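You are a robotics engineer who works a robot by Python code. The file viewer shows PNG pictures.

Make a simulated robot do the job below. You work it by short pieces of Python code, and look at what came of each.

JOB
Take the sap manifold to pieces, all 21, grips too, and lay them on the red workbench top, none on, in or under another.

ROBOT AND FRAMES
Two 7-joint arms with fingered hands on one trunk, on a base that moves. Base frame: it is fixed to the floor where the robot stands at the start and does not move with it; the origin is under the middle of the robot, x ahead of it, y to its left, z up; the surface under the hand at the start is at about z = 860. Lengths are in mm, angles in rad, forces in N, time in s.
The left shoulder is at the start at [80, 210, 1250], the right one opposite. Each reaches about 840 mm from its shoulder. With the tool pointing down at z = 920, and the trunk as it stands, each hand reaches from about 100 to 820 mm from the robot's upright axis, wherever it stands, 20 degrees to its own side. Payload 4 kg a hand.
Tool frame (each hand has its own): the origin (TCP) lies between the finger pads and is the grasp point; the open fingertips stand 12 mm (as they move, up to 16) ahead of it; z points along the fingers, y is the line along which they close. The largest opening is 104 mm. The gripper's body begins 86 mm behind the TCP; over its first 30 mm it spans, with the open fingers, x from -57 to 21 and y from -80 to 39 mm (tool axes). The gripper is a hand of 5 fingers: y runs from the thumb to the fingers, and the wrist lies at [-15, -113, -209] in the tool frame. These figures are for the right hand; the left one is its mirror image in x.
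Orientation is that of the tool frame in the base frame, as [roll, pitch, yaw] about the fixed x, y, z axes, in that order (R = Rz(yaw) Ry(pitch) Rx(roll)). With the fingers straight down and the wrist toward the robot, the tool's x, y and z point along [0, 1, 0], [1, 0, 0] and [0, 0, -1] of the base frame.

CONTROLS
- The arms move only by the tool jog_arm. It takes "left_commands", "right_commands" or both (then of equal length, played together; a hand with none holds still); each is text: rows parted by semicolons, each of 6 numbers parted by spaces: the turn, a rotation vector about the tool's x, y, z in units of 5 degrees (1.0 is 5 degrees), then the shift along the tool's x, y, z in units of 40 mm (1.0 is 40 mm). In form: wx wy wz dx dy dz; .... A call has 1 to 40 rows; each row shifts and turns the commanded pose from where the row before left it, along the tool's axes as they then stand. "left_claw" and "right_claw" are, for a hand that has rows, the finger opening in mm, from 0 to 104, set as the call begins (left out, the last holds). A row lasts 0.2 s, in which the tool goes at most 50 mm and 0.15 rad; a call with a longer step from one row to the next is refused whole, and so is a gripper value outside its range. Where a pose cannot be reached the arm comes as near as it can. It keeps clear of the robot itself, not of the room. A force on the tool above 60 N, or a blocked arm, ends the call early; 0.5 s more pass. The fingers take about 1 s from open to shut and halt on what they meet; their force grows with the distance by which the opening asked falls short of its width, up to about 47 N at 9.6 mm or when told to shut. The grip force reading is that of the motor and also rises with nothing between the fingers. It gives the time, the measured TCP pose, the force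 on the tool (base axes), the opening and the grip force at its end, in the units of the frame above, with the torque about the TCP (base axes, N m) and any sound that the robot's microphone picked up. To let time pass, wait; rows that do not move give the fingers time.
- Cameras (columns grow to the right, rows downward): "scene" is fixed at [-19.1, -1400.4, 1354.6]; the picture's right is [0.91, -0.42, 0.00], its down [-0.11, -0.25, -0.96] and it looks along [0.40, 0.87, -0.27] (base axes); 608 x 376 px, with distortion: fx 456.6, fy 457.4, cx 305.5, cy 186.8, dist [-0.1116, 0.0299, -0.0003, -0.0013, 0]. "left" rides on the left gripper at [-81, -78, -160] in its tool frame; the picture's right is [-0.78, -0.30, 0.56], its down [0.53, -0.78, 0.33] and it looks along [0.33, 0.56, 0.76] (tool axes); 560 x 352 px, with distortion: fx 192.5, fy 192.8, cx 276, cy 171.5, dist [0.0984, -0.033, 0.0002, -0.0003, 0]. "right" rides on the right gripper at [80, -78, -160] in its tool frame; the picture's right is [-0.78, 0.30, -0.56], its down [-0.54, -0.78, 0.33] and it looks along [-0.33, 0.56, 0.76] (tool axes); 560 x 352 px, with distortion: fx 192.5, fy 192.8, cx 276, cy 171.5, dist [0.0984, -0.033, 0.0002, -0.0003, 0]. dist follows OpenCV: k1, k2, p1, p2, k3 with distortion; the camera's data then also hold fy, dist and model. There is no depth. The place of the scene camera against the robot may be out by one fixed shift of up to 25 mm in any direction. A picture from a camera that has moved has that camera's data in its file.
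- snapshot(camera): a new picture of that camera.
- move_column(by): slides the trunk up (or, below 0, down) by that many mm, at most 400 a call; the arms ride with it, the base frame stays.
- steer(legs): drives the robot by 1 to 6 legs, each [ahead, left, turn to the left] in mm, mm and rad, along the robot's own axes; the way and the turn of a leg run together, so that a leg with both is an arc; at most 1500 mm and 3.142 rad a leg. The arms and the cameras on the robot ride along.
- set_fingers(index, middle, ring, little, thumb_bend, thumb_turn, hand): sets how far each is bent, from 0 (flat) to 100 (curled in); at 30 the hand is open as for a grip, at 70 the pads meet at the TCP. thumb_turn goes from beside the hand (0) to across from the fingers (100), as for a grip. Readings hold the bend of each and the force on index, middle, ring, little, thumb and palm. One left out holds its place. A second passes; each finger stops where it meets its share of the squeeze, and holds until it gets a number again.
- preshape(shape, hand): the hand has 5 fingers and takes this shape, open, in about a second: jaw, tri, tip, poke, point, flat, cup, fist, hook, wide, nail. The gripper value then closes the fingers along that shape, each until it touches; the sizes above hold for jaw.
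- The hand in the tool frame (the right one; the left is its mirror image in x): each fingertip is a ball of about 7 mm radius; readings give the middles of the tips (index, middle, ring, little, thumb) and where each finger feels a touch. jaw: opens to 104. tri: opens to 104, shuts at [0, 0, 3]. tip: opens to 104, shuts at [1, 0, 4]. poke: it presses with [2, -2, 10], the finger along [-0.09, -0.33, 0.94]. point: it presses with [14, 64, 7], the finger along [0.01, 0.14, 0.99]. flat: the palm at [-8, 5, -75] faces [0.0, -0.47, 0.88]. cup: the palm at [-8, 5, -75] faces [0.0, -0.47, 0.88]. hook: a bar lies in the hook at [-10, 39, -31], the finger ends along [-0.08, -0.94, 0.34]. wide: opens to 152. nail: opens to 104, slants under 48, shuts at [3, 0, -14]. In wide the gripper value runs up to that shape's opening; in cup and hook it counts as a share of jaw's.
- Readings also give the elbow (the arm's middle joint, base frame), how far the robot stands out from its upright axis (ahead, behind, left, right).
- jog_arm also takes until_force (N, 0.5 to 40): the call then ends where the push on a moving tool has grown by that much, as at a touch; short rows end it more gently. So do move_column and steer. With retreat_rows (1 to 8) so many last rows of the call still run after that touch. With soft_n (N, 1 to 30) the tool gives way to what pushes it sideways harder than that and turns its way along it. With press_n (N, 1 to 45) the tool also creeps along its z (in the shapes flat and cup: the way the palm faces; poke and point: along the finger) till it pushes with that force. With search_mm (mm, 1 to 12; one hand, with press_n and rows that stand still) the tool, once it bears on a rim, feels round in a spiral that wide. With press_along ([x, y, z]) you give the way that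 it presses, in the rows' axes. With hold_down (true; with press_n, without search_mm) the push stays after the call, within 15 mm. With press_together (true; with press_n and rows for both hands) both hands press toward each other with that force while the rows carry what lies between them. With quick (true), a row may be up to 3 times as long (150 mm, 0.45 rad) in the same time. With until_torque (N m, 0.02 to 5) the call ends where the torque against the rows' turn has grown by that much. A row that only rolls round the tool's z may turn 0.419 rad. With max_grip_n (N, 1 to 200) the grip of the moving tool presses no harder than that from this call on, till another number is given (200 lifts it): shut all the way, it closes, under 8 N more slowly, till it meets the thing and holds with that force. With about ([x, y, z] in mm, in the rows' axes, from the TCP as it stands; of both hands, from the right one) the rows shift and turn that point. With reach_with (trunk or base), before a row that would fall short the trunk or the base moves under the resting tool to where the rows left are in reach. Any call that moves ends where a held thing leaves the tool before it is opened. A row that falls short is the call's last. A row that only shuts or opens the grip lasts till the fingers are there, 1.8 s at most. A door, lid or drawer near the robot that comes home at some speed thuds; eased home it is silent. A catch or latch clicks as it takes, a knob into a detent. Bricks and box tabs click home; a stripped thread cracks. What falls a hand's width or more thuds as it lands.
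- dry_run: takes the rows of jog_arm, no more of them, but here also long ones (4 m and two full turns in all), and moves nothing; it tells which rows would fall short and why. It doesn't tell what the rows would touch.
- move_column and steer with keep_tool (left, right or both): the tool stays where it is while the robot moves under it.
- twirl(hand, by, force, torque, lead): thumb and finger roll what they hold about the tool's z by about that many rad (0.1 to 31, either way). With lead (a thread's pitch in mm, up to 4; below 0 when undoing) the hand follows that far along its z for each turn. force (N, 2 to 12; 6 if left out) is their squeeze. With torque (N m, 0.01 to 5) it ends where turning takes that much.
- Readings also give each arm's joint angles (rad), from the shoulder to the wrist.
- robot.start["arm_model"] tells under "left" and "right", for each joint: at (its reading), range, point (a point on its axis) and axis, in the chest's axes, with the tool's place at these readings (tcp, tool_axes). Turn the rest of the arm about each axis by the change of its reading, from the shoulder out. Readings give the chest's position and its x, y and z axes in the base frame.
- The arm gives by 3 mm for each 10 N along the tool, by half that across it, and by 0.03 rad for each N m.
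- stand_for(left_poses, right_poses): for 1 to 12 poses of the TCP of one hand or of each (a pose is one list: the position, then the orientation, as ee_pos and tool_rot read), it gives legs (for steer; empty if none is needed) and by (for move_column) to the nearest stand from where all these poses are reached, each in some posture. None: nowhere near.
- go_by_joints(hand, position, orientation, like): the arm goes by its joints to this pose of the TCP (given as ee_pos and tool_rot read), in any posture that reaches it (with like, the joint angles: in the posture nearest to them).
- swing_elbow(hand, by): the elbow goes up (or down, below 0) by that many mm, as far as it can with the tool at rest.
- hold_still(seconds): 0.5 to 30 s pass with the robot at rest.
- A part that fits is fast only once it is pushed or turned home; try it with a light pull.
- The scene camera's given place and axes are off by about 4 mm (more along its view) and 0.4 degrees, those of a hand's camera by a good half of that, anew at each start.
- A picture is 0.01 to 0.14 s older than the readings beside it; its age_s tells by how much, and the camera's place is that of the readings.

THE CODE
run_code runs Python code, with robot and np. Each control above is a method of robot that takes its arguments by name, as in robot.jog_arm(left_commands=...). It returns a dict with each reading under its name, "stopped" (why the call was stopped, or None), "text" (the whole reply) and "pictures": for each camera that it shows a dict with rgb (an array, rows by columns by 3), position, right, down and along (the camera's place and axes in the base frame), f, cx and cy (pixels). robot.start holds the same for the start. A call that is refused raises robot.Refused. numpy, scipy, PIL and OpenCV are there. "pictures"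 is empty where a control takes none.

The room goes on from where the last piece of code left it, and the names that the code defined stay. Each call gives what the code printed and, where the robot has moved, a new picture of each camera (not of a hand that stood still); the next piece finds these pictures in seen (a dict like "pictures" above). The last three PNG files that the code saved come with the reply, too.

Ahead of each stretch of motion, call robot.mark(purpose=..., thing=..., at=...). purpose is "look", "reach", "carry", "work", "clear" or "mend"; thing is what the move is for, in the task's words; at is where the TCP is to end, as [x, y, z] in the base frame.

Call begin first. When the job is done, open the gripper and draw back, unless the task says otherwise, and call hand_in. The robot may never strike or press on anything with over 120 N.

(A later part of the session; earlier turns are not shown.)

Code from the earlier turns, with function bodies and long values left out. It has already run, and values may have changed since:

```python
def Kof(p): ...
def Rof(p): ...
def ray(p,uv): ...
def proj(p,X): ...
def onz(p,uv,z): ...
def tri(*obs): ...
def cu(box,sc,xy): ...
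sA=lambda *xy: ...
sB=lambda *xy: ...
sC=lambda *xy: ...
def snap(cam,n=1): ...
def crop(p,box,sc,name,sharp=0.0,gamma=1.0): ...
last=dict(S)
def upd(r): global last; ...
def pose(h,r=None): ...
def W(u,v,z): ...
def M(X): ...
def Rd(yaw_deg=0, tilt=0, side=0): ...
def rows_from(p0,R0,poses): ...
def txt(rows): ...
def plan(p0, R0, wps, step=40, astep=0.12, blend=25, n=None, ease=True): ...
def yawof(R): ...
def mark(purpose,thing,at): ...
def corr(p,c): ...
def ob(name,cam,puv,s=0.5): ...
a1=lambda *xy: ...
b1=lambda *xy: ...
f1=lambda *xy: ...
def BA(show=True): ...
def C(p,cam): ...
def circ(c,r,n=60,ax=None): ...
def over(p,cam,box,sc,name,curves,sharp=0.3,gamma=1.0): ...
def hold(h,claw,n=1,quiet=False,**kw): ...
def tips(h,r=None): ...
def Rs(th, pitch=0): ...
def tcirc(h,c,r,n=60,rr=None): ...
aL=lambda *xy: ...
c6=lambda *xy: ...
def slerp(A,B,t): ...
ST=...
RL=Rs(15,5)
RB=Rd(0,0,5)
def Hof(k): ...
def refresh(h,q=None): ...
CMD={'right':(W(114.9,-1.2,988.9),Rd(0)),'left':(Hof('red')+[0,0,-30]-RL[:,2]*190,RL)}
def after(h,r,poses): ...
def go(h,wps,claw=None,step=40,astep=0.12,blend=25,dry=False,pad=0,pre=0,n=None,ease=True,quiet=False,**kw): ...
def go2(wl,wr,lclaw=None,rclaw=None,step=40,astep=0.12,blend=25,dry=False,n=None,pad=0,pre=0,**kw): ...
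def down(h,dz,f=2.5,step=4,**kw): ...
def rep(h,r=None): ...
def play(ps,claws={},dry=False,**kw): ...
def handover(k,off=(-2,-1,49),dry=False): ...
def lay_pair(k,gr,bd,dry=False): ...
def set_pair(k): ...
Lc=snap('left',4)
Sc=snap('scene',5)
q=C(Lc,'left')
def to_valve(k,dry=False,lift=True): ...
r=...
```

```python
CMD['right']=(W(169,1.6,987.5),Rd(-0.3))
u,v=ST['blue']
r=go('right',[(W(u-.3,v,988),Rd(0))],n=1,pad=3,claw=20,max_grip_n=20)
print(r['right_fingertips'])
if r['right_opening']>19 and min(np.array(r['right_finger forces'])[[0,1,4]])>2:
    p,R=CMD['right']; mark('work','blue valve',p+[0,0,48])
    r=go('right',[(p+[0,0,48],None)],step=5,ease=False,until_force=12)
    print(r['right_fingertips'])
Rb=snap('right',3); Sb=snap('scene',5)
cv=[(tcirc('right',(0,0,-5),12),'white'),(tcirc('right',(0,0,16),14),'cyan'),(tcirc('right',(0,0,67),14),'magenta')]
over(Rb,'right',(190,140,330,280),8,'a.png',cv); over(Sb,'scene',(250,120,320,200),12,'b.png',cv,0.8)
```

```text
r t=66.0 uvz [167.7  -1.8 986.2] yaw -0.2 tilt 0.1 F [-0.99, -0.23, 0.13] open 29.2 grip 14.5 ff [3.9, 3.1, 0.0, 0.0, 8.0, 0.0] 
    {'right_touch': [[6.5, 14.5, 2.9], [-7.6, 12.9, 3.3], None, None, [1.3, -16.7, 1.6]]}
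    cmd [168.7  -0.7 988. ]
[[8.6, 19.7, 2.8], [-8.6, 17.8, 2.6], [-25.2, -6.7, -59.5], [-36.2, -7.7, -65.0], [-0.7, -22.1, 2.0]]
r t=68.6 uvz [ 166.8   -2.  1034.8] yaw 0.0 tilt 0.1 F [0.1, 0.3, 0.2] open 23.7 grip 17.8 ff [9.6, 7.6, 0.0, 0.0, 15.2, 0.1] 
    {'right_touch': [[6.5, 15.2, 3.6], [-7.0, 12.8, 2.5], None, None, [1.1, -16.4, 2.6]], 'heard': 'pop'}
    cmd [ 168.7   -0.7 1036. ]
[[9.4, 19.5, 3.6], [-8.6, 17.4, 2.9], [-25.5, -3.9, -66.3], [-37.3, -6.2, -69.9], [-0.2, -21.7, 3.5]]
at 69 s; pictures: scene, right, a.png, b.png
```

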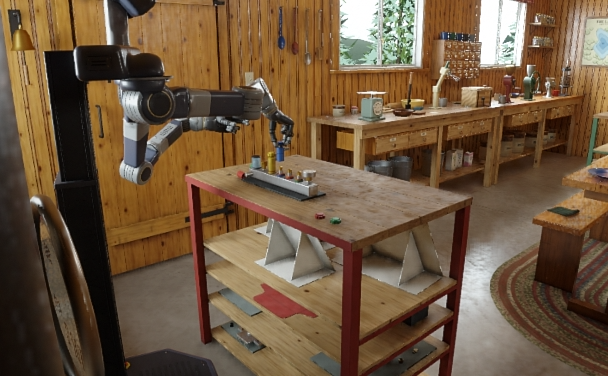

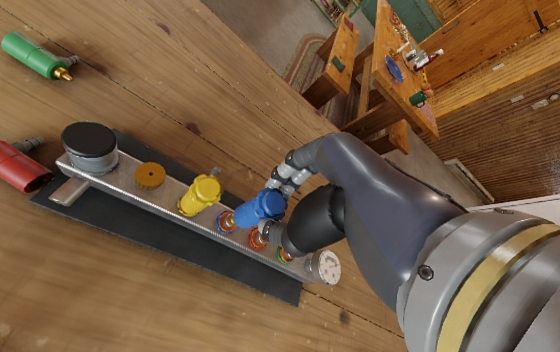

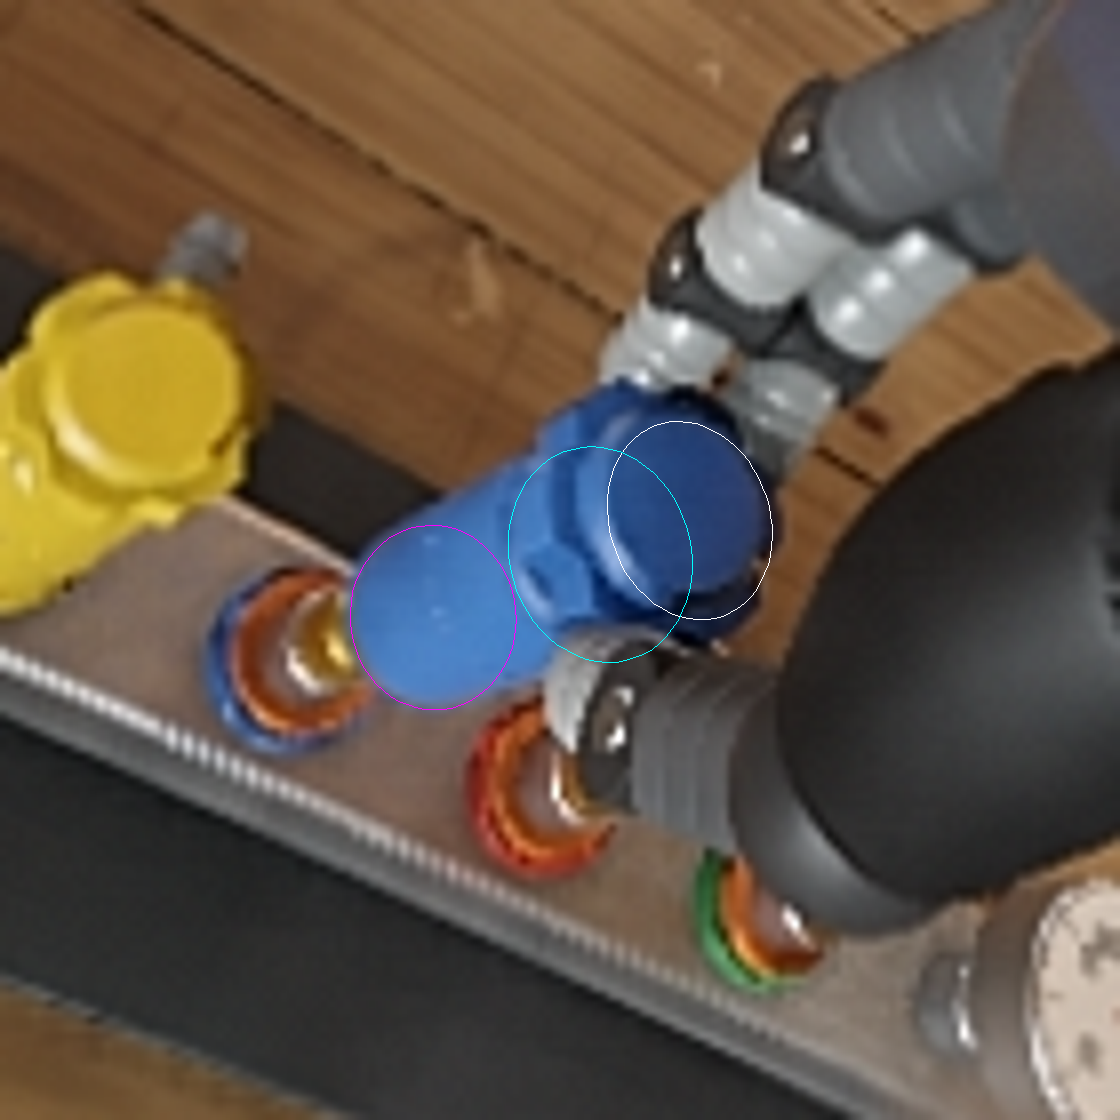

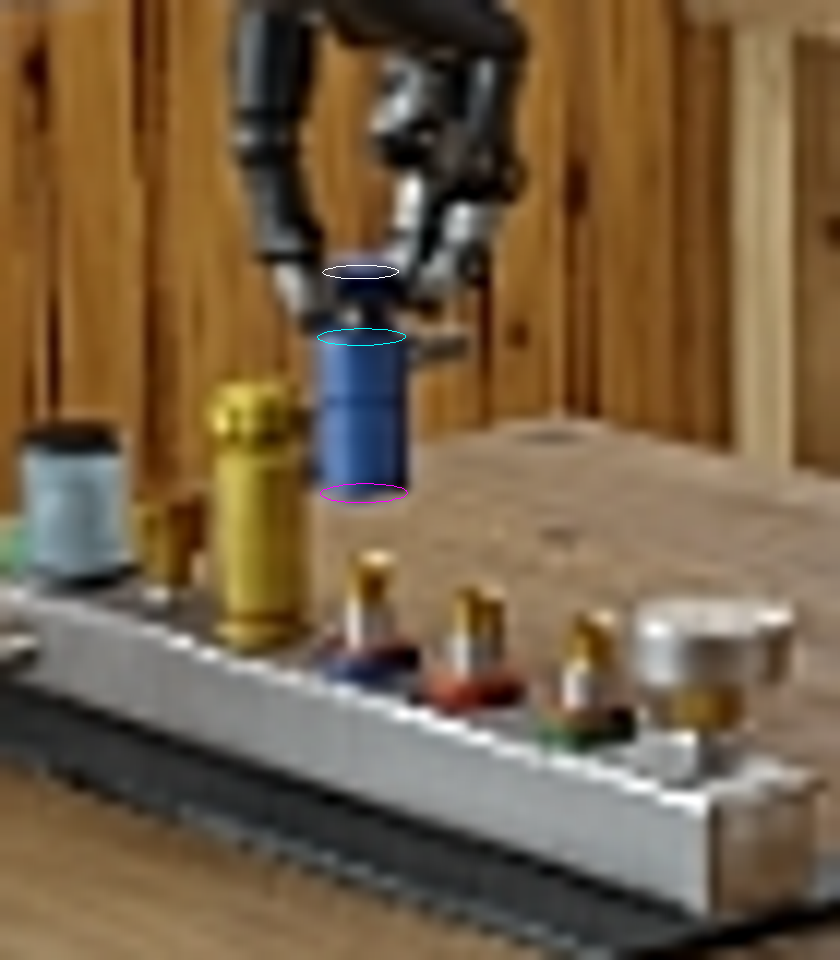

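```python
def sync(h):
    CMD[h]=refresh(h)
sync('right')
def handover(k,off=(0,0,48),dry=False):
    H=Hof(k); g=H+Rd(0)@np.array(off,float)-RL[:,2]*3.0
    ps={'right':plan(*CMD['right'],[(H,Rd(0))],step=30),'left':plan(*CMD['left'],[(g-RL[:,2]*70,RL),(g,RL)],step=28)}
    if not dry: mark('reach',k+' valve body',g)
    return play(ps,dry=dry)
def show_handover():
    Lb=snap('left',3); Rb=snap('right',3); refresh('left',Lb); refresh('right',Rb)
    pl,Rl=pose('left'); pr,Rr=pose('right')
    print('axis in left tool',(pr+Rr@np.array([0,0,48])-pl)@Rl)
    cv=[(tcirc('right',(0,0,15),14),'cyan'),(tcirc('right',(0,0,66),14),'magenta')]
    for t in np.array(last['left_fingertips'])[[0,1,4]]: cv.append((np.array([pl+Rl@t]),'red'))
    over(Lb,'left',(220,130,380,280),7,'a.png',cv,1.0); over(Rb,'right',(190,140,330,280),8,'b.png',cv)
r=handover('blue',dry=True)
if 'every row is in reach' in r['text']:
    r=handover('blue'); show_handover()
```

```text
8 every row is in reach
left fingertips at the last pose, as now bent (base frame): [[599.0, 219.0, 1081.0], [598.0, 220.0, 1064.0], [529.0, 250.0, 1053.0], [525.0, 256.0, 1043.0], [533.0, 182.0, 1073.0]]
right fingertips at the last pose, as now bent (base frame): [[581.0, 217.0, 1117.0], [584.0, 199.0, 1118.0], [568.0, 178.0, 1187.0], [570.0, 166.0, 1191.0], [545.0, 198.0, 1118.0]]
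r t=70.8 uvz [ 169.1  -30.  1120.6] yaw 0.0 tilt 0.1 F [-0.6, 0.0, -1.2] open 23.7 grip 18.2 ff [9.9, 7.5, 0.0, 0.0, 15.5, 0.0] 
    {'right_touch': [[7.3, 15.1, 4.2], [-6.5, 13.4, 2.7], None, None, [1.1, -16.4, 2.9]]}
    cmd [ 169.  -30. 1120.]
l t=70.8 uvz [ 170.4  -30.8 1073.9] yaw 14.8 tilt 84.9 F [0.1, -0.2, 0.6] open 61.2 grip 0.1 ff [0.0, 0.0, 0.0, 0.0, 0.0, 0.1] 
    cmd [ 171.9  -30.8 1072.3]
axis in left tool [ 1.9 -1.6  2.9]
at 71 s; pictures: scene, right, left, a.png, b.png
```

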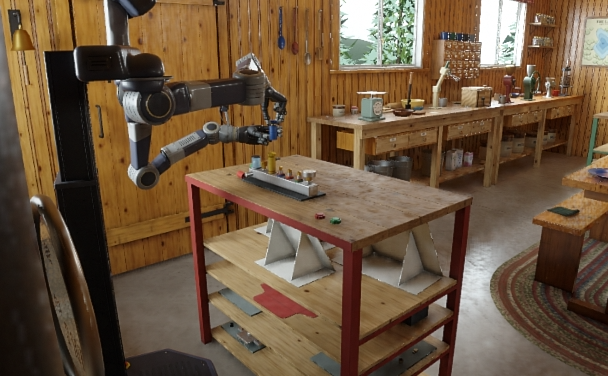

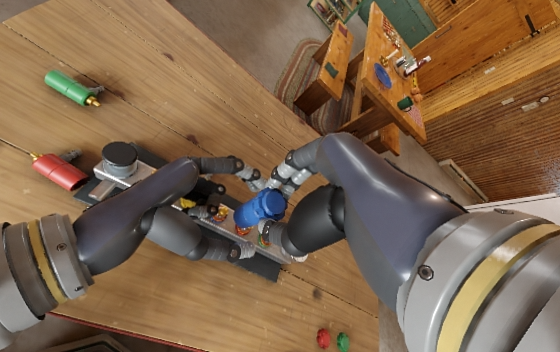

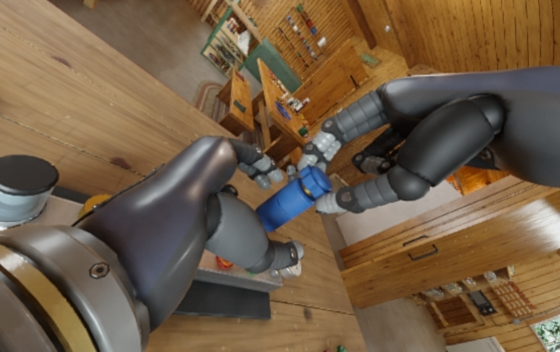

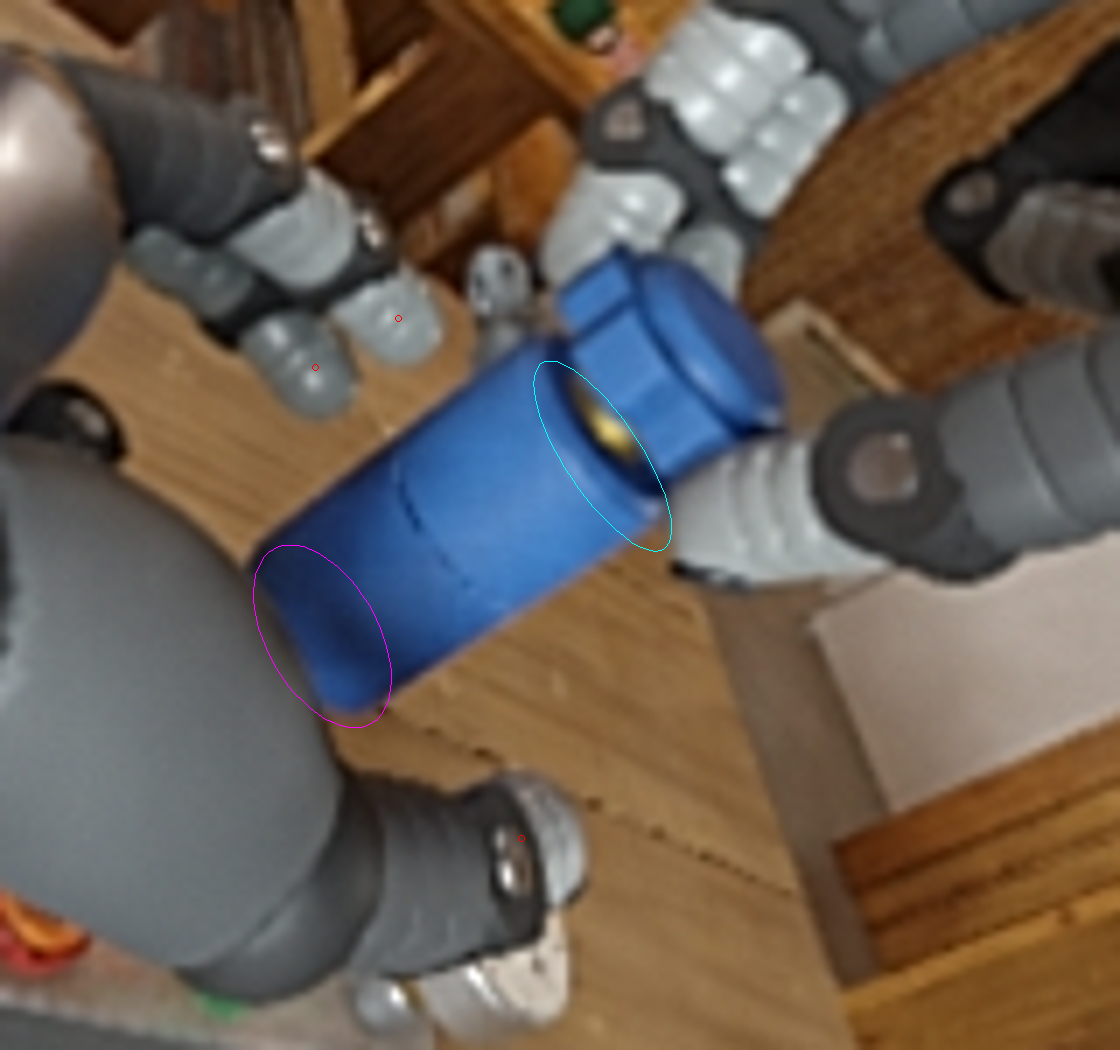

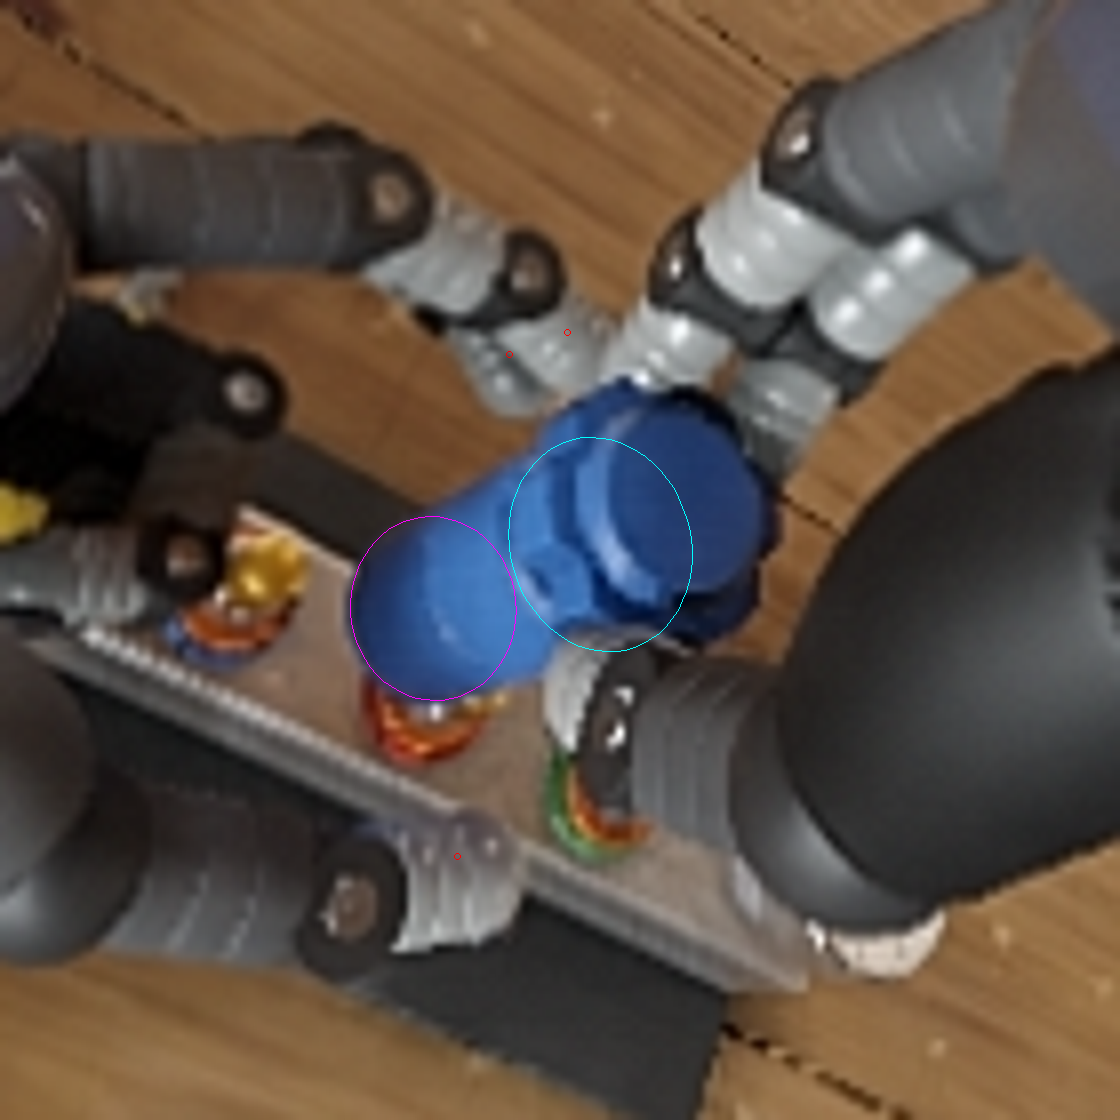

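```python
p,R=CMD['left']
r=go('left',[(p+R@np.array([0,1.,-1.]),R)],n=1,pad=4,claw=17,max_grip_n=22); rep('right')
tz=[t[2] for t in r['left_touch'] if t is not None]; print(tz,r['left_fingertips'])
def pull_grip(k):
    p,R=CMD['right']; mark('work',k+' valve grip',p+[0,0,24])
    r=go('right',[(p+[0,0,24],None)],n=7,ease=False,until_force=18)
    print(r['right_fingertips']); rep('left'); print(r['left_fingertips'],r.get('left_touch'))
    Lb=snap('left',3); Rb=snap('right',3)
    crop(Lb,(220,120,390,280),6,'a.png',1.0); crop(Rb,(190,140,330,280),7,'b.png',.3)
if len(tz)==3 and np.mean(tz)>2.2: pull_grip('blue')
```

```text
l t=72.2 uvz [ 171.6  -30.9 1072.1] yaw 14.8 tilt 84.9 F [0.15, -0.04, -0.01] open 19.8 grip 19.6 ff [10.3, 9.6, 0.0, 0.1, 19.4, 0.0] 
    {'left_touch': [[-9.3, 12.8, 2.2], [8.8, 12.0, 4.2], None, None, [-0.7, -14.7, 1.9]]}
    cmd [ 173.1  -30.1 1072.3]
r t=72.2 uvz [ 169.2  -30.  1120.6] yaw 0.0 tilt 0.1 F [-0.8, 0.1, -1.0] open 23.7 grip 17.9 ff [9.8, 7.2, 0.0, 0.1, 15.5, 0.0] 
[2.2, 4.2, 1.9] [[-8.5, 16.8, 4.2], [9.2, 17.3, 4.2], [25.6, -6.1, -59.9], [36.1, -7.6, -65.0], [-0.7, -18.5, 3.1]]
r t=74.1 uvz [ 170.4  -29.9 1145.1] yaw 0.0 tilt 0.1 F [-0.4, 0.6, 0.2] open 24.7 grip 19.8 ff [9.6, 7.4, 0.0, 0.0, 15.1, 0.0] 
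    {'right_touch': [[7.0, 14.7, 4.1], [-6.4, 12.9, 2.7], None, None, [1.0, -15.5, 3.1]], 'heard': 'pop'}
    cmd [ 169.  -30. 1144.]
[[9.4, 19.5, 3.6], [-8.6, 17.4, 2.9], [-25.5, -3.9, -66.3], [-37.3, -6.2, -69.9], [-0.5, -21.3, 2.3]]
l t=74.1 uvz [ 172.4  -31.3 1072.9] yaw 14.8 tilt 84.9 F [-0.6, 0.1, -0.2] open 20.7 grip 18.1 ff [8.3, 9.3, 0.1, 0.0, 17.6, 0.0] 
[[-8.5, 16.8, 4.2], [8.3, 17.1, 4.3], [25.5, -4.5, -65.5], [36.9, -5.9, -70.7], [1.5, -19.9, 2.8]] [[-9.0, 11.7, 1.6], [7.4, 11.9, 3.5], None, None, [1.1, -15.4, 1.8]]
at 74 s; pictures: scene, right, left, a.png, b.png
```

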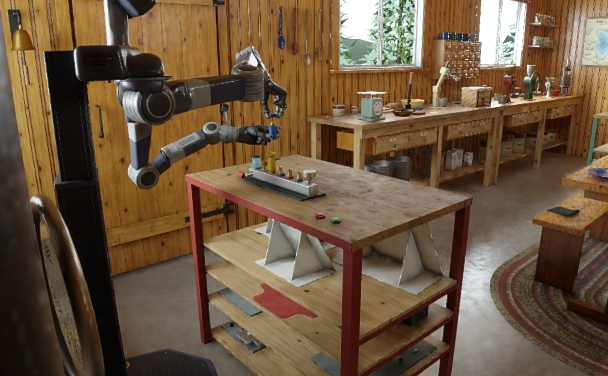

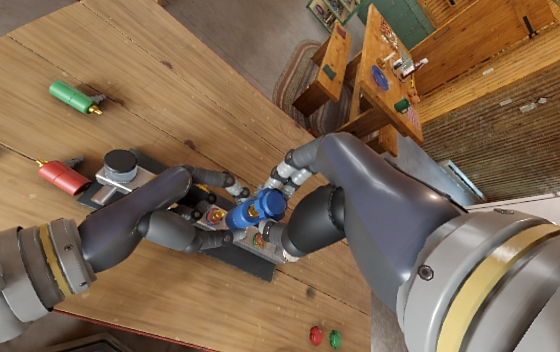

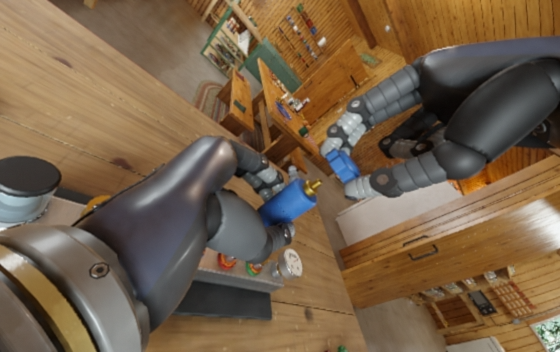

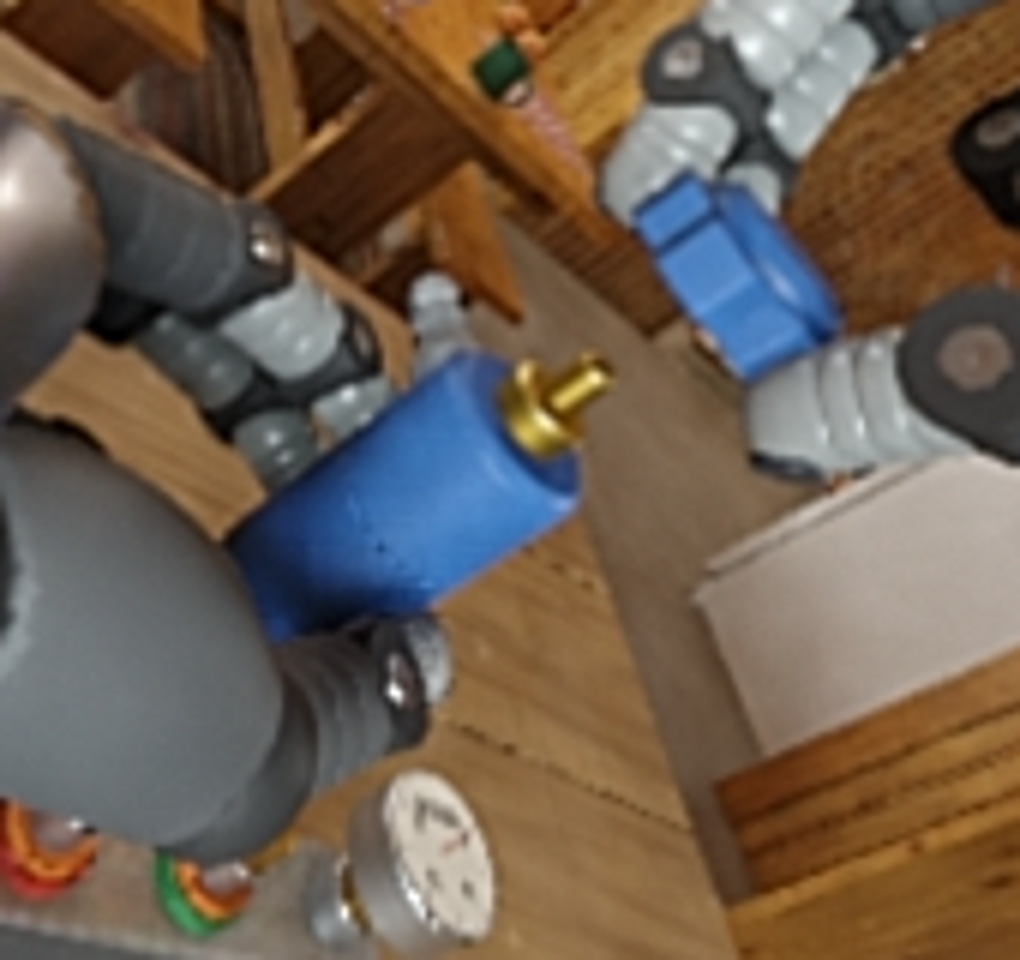

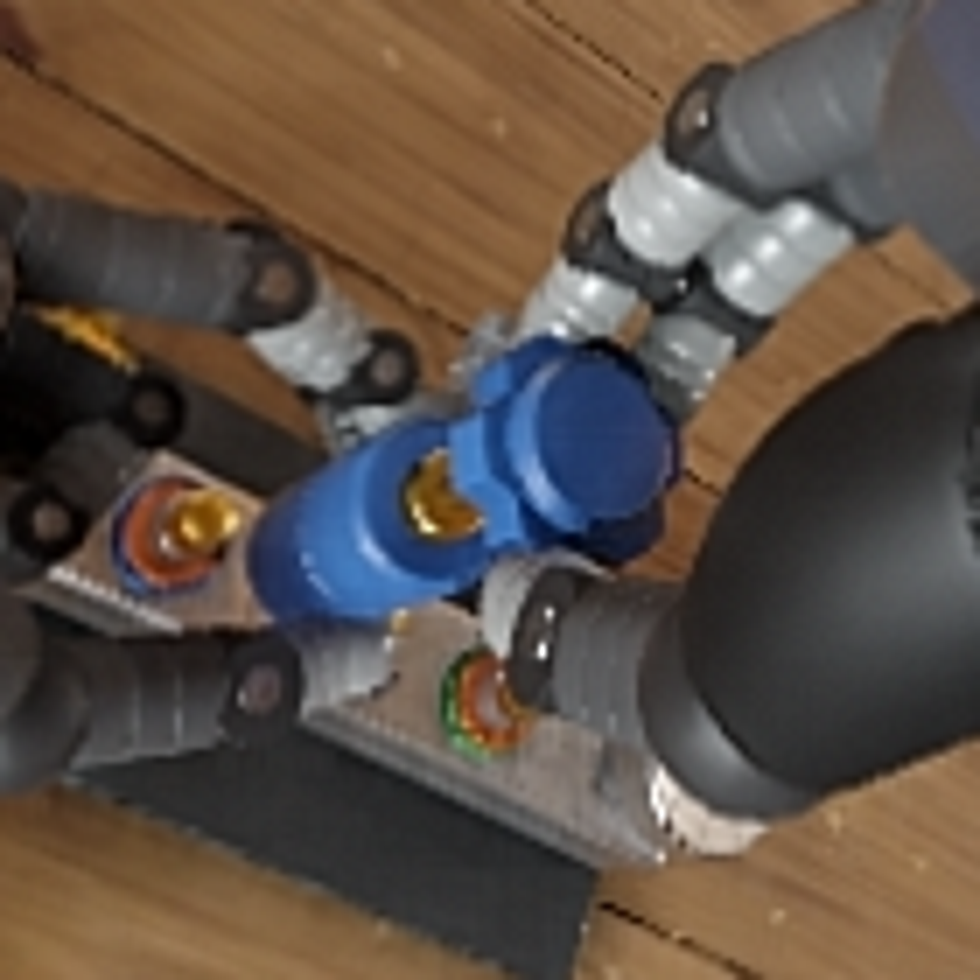

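```python
def set_pair(k):
    mark('carry',k+' valve body',CMD['left'][0]-[0,0,14]); r=down('left',20,step=3.5); print(tips('left')[[0,1,4]])
    if 'left the tool' in str(r['stopped']): return False
    mark('carry',k+' grip',CMD['right'][0]-[0,0,13]); r=down('right',18,step=3.5); print(tips('right')[[0,1,4]])
    if 'left the tool' in str(r['stopped']): return False
    mark('clear',k+' grip and '+k+' valve body',CMD['right'][0]+[0,0,50])
    r=play({h:[CMD[h]] for h in('left','right')},{'left':40,'right':44})
    return True
RB=Rd(0,-4,5)
r=lay_pair('blue',(-140,-116),(492,20),True)
if 'every row is in reach' in r['text']:
    r=lay_pair('blue',(-140,-116),(492,20))
    if not r['stopped'] and set_pair('blue'):
        sync('left'); sync('right')
        r=to_valve('yel',True)
        if 'every row is in reach' in r['text']:
            r=to_valve('yel'); print(r['left_joint angles'],r['left_elbow'])
            Ra=snap('right',3); La=snap('left',3); refresh('right',Ra); rep('right')
            u,v=ST['yel']; cv=[(circ(W(u,v,993),12),'white'),(tcirc('right',(0.5,0,-5),12),'cyan')]
            over(Ra,'right',(190,140,330,280),8,'a.png',cv)
```

```text
17 every row is in reach
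left fingertips at the last pose, as now bent (base frame): [[546.0, 522.0, 887.0], [541.0, 539.0, 889.0], [514.0, 542.0, 958.0], [509.0, 553.0, 964.0], [508.0, 522.0, 887.0]]
right fingertips at the last pose, as now bent (base frame): [[582.0, -104.0, 882.0], [585.0, -121.0, 883.0], [569.0, -142.0, 952.0], [571.0, -155.0, 956.0], [547.0, -124.0, 884.0]]
l t=78.7 uvz [490.8  21.1 891.8] yaw -0.1 tilt 6.1 F [0.1, -0.3, -0.6] open 21.0 grip 19.5 ff [8.3, 8.1, 0.0, 0.1, 16.4, 0.1] 
    {'left_touch': [[-8.7, 12.5, 3.4], [7.8, 11.5, 4.2], None, None, [-0.4, -15.2, 2.0]]}
    cmd [492.  20. 890.]
r t=78.7 uvz [-138.5 -117.3  885.6] yaw -0.4 tilt 0.2 F [-0.4, 0.2, 0.5] open 23.9 grip 19.7 ff [10.4, 7.1, 0.1, 0.0, 15.7, 0.0] 
    {'right_touch': [[7.7, 14.4, 4.6], [-7.2, 13.4, 2.8], None, None, [0.8, -17.0, 3.3]]}
    cmd [-140. -116.  885.]
l t=80.7 uvz [490.4  21.9 873.4] yaw -0.1 tilt 6.1 F [0.1, -0.1, 0.7] open 20.4 grip 16.8 ff [7.3, 7.4, 0.1, 0.1, 14.4, 0.0] STOP: stopped in row 6 (left hand): the force on the tool changed by as much as was asked; the commanded pose now li
    {'left_touch': [[-8.8, 12.1, 2.6], [8.1, 11.5, 3.5], None, None, [0.0, -14.7, 2.3]]}
    cmd [492.   20.  873.4]
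[[481.9  38.4 869.3]
 [499.4  37.8 871.4]
 [491.7   2.8 868.9]]
r t=82.5 uvz [-138.6 -117.5  871.9] yaw -0.4 tilt 0.2 F [0.1, -0.2, 0.1] open 22.5 grip 12.6 ff [7.6, 4.5, 0.0, 0.1, 10.3, 0.0] STOP: stopped in row 6 (right hand): the force on the tool changed by as much as was asked; the commanded pose now l
    {'right_touch': [[6.8, 14.2, 4.0], [-6.9, 12.2, 3.8], None, None, [1.1, -15.3, 2.8]]}
    cmd [-140.  -116.   871.9]
[[-129.3  -97.9  868.2]
 [-148.6 -100.1  867.4]
 [-138.3 -137.7  868.4]]
l t=84.8 uvz [491.1  20.1 874.4] yaw -0.1 tilt 6.1 F [-0.02, 0.12, 1.1] open 40.2 grip 0.0 ff [0.1, 0.1, 0.0, 0.0, 3.9, 0.1] 
    {'left_touch': [None, None, None, None, [-3.9, -33.5, 11.6]]}
    cmd [492.   20.  873.4]
r t=84.8 uvz [-138.9 -117.9  872.2] yaw -0.4 tilt 0.2 F [-0.04, 0.09, -0.11] open 43.1 grip 0.1 ff [0.0, 0.0, 0.0, 0.0, 0.1, 0.0] 
    cmd [-140.  -116.   871.9]
17 every row is in reach
left fingertips at the last pose, as now bent (base frame): [[490.0, 411.0, 1112.0], [489.0, 412.0, 1095.0], [429.0, 446.0, 1083.0], [424.0, 453.0, 1072.0], [440.0, 383.0, 1103.0]]
right fingertips at the last pose, as now bent (base frame): [[604.0, 280.0, 983.0], [609.0, 263.0, 983.0], [579.0, 238.0, 1043.0], [581.0, 226.0, 1049.0], [550.0, 255.0, 984.0]]
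l t=89.3 uvz [ 388.8  -73.1 1103.1] yaw 15.0 tilt 84.8 F [0.0, -0.3, -0.5] open 59.3 grip 0.0 ff [0.1, 0.0, 0.0, 0.1, 0.1, 0.0] 
    cmd [ 388.6  -73.8 1104.8]
r t=89.3 uvz [222.6  -0.1 986.4] yaw 0.2 tilt 0.2 F [-0.3, 0.1, 0.0] open 52.2 grip 0.0 ff [0.1, 0.1, 0.1, 0.1, 0.0, 0.1] 
    cmd [224.5  -1.2 988. ]
[1.613, 0.48, -0.75, 1.621, 1.689, -1.23, 0.387] [59.3, 334.8, 979.9]
r t=89.3 uvz [223.   -0.5 987. ] yaw 0.2 tilt 0.2 F [-0.3, 0.1, 0.0] open 52.2 grip 0.0 ff [0.1, 0.1, 0.1, 0.1, 0.0, 0.1]
at 89 s; pictures: scene, right, left, a.png
```

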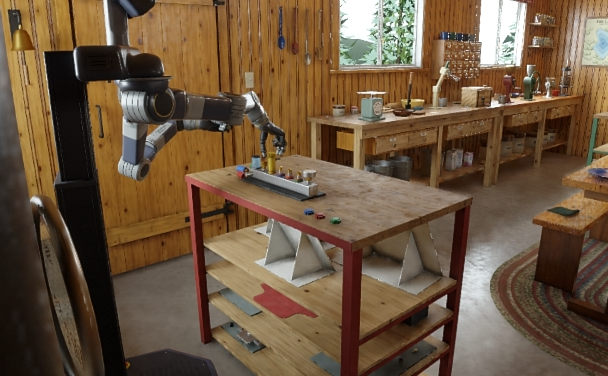

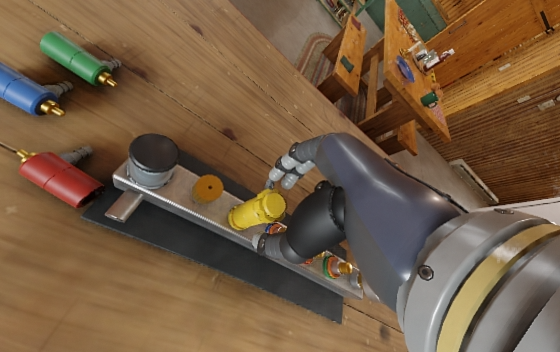

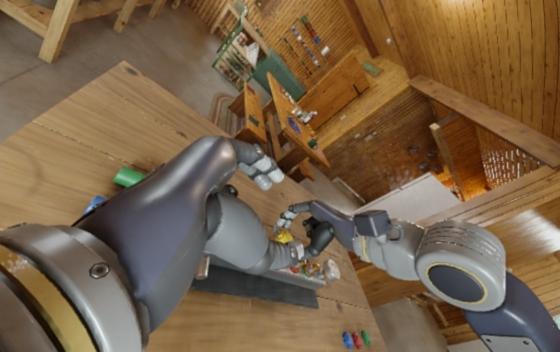

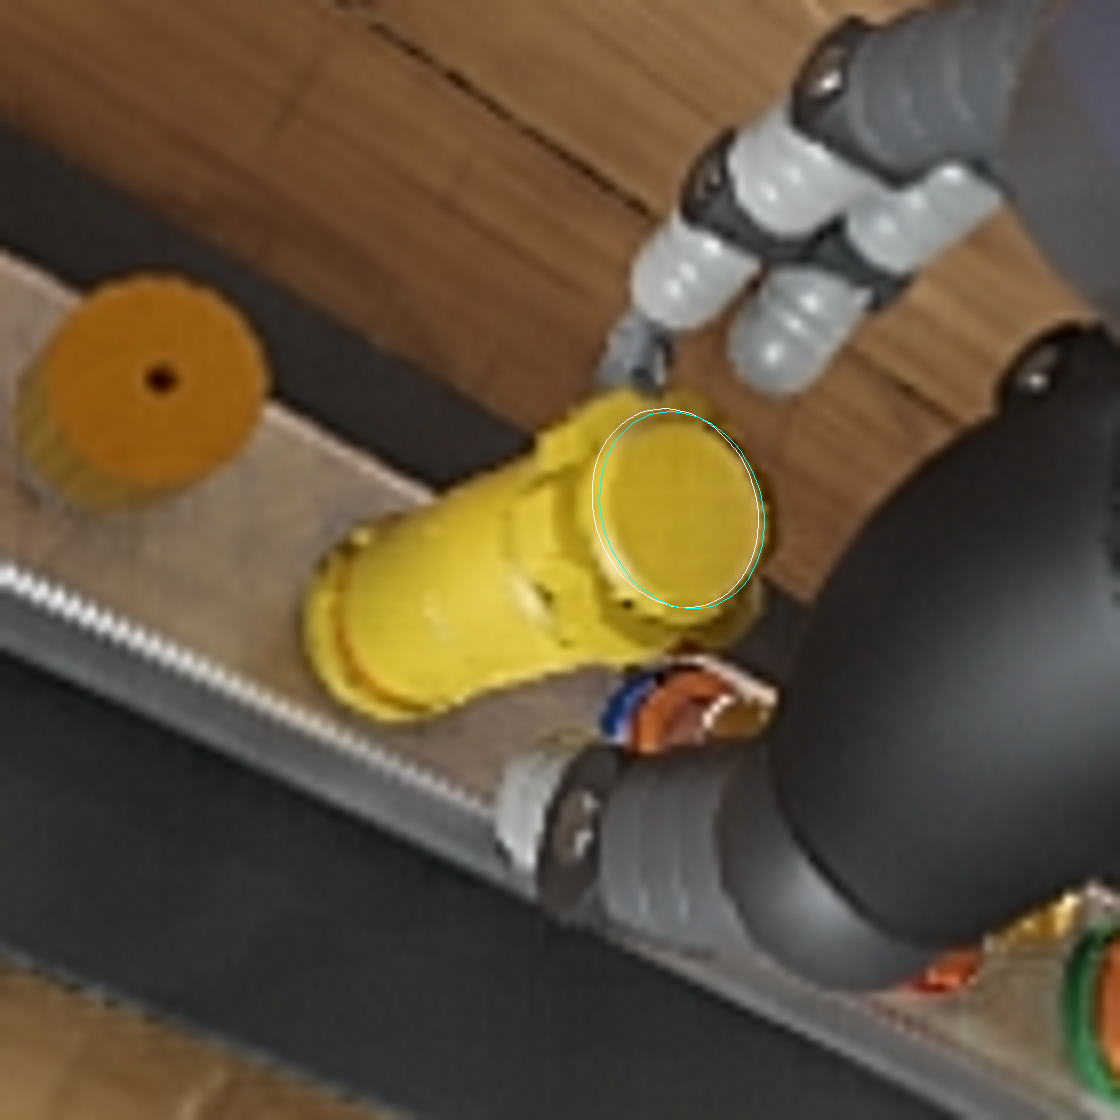

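```python
r=hold('right',20,n=4,max_grip_n=20)
print(r['right_fingertips'])
if r['right_opening']>19 and min(np.array(r['right_finger forces'])[[0,1,4]])>2:
    p,R=CMD['right']; mark('work','yellow valve',p+[0,0,48])
    r=go('right',[(p+[0,0,48],None)],step=5,ease=False,until_force=12)
    print(r['right_fingertips'])
Rb=snap('right',3); Sb=snap('scene',5); refresh('right',Rb)
cv=[(tcirc('right',(0,0,-6),12),'white'),(tcirc('right',(0,0,15),14),'cyan'),(tcirc('right',(0,0,66),14),'magenta')]
over(Rb,'right',(190,140,330,280),8,'a.png',cv); over(Sb,'scene',(240,120,320,200),12,'b.png',cv,0.8)
```

```text
r t=91.1 uvz [222.4   0.  986.3] yaw 0.2 tilt 0.2 F [-0.15, -0.05, -0.07] open 27.9 grip 13.6 ff [6.6, 4.5, 0.0, 0.1, 10.6, 0.0] 
    {'right_touch': [[6.8, 17.3, 4.3], [-6.7, 14.3, 2.4], None, None, [2.1, -13.6, 1.5]], 'heard': 'pop'}
[[8.8, 21.0, 4.2], [-8.8, 18.8, 2.9], [-25.2, -6.2, -64.5], [-35.7, -7.1, -67.8], [0.3, -19.3, 2.1]]
r t=93.5 uvz [ 223.1   -1.  1034.5] yaw 0.2 tilt 0.2 F [-0.7, 0.0, -1.0] open 27.9 grip 14.5 ff [6.7, 4.6, 0.0, 0.0, 10.8, 0.0] 
    {'right_touch': [[7.9, 16.6, 4.1], [-6.6, 14.9, 3.3], None, None, [2.7, -14.1, 1.4]]}
    cmd [ 224.5   -1.2 1036. ]
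[[8.8, 21.0, 4.2], [-8.8, 18.8, 2.9], [-25.8, -4.9, -64.5], [-36.9, -5.0, -71.2], [0.3, -19.3, 2.1]]
at 94 s; pictures: scene, right, a.png, b.png
```

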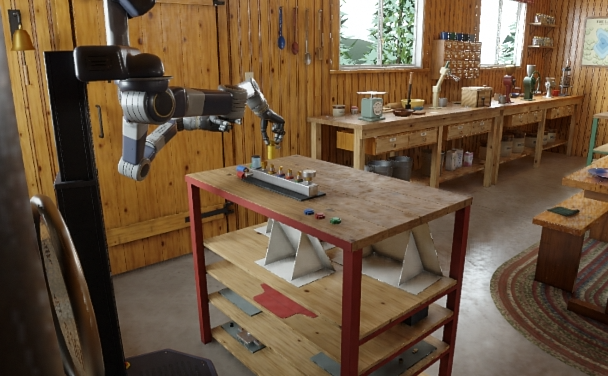

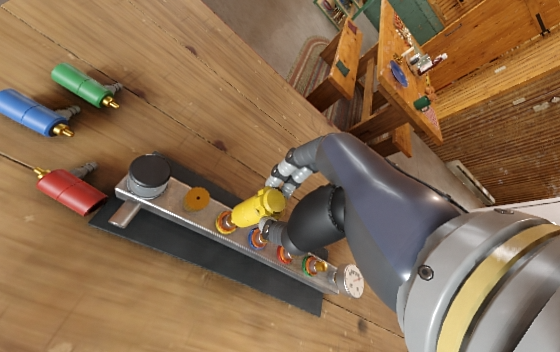

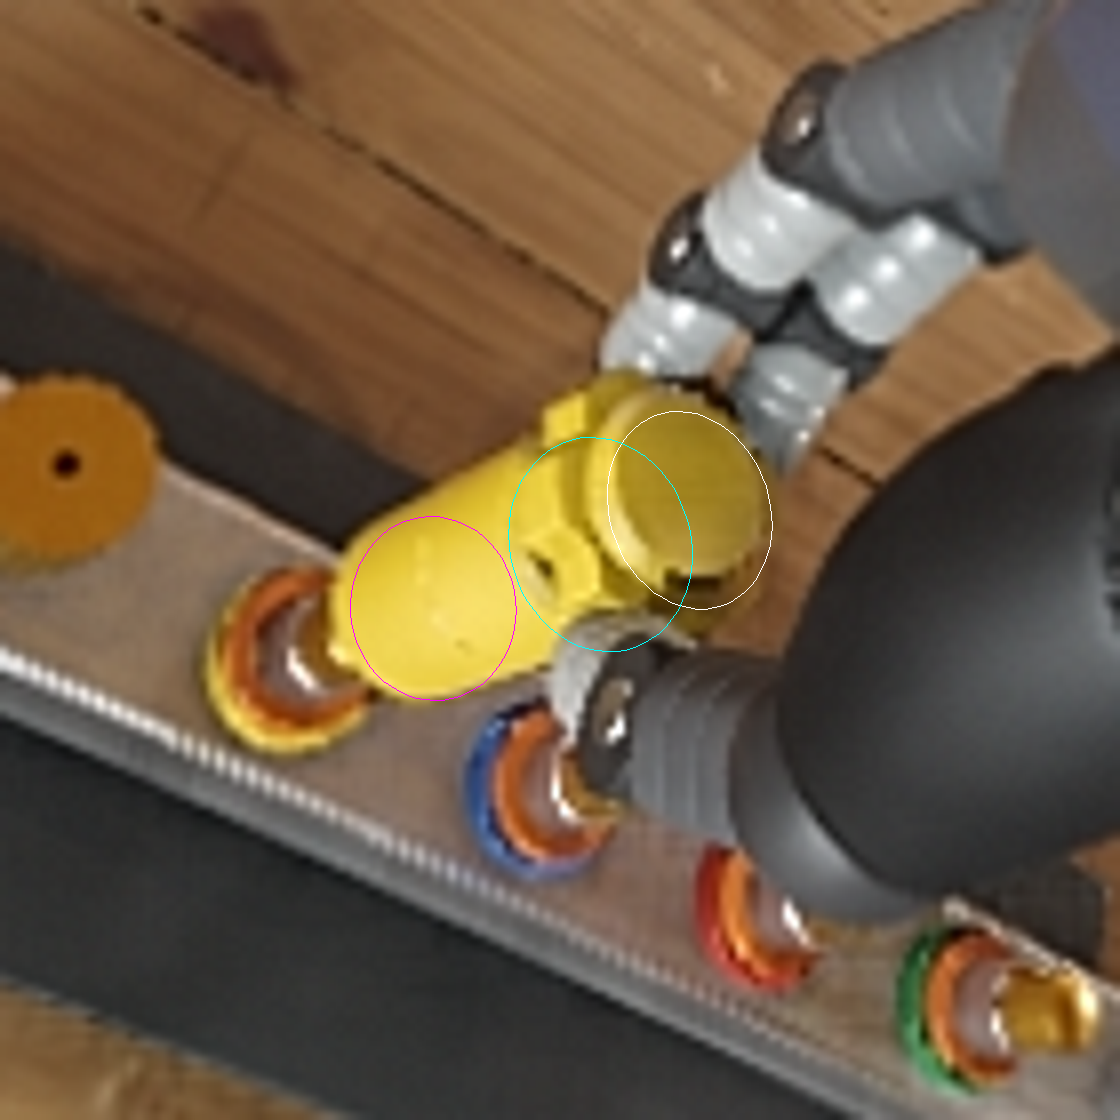

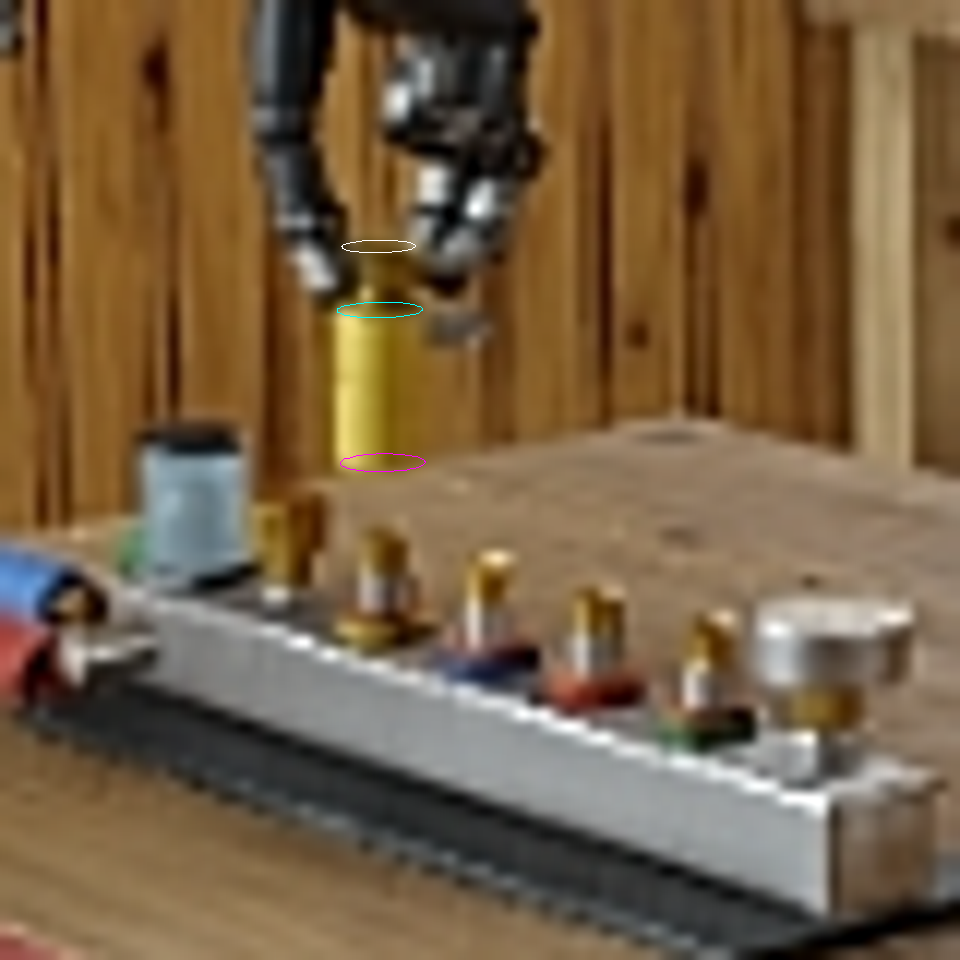

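```python
sync('right')
r=handover('yel',off=(3,2,48),dry=True)
if 'every row is in reach' in r['text']:
    r=handover('yel',off=(3,2,48)); show_handover()
```

```text
7 every row is in reach
left fingertips at the last pose, as now bent (base frame): [[585.0, 276.0, 1079.0], [584.0, 278.0, 1062.0], [516.0, 307.0, 1050.0], [511.0, 313.0, 1039.0], [520.0, 239.0, 1070.0]]
right fingertips at the last pose, as now bent (base frame): [[568.0, 272.0, 1117.0], [571.0, 254.0, 1118.0], [552.0, 232.0, 1185.0], [555.0, 220.0, 1191.0], [532.0, 252.0, 1118.0]]
r t=95.9 uvz [ 227.3  -29.3 1121.1] yaw 0.2 tilt 0.2 F [-0.1, -0.5, -0.6] open 26.8 grip 14.6 ff [7.1, 4.2, 0.0, 0.0, 10.4, 0.0] 
    {'right_touch': [[6.5, 16.1, 4.0], [-6.9, 14.1, 2.5], None, None, [1.5, -14.5, 2.7]]}
    cmd [ 225.  -30. 1120.]
l t=95.9 uvz [ 229.8  -28.5 1071.5] yaw 15.0 tilt 84.8 F [-0.3, 0.1, -0.3] open 59.3 grip 0.0 ff [0.0, 0.0, 0.1, 0.0, 0.0, 0.0] 
    cmd [ 230.9  -28.8 1072.3]
axis in left tool [-1.  -1.5  3.5]
at 96 s; pictures: scene, right, left, a.png, b.png
```

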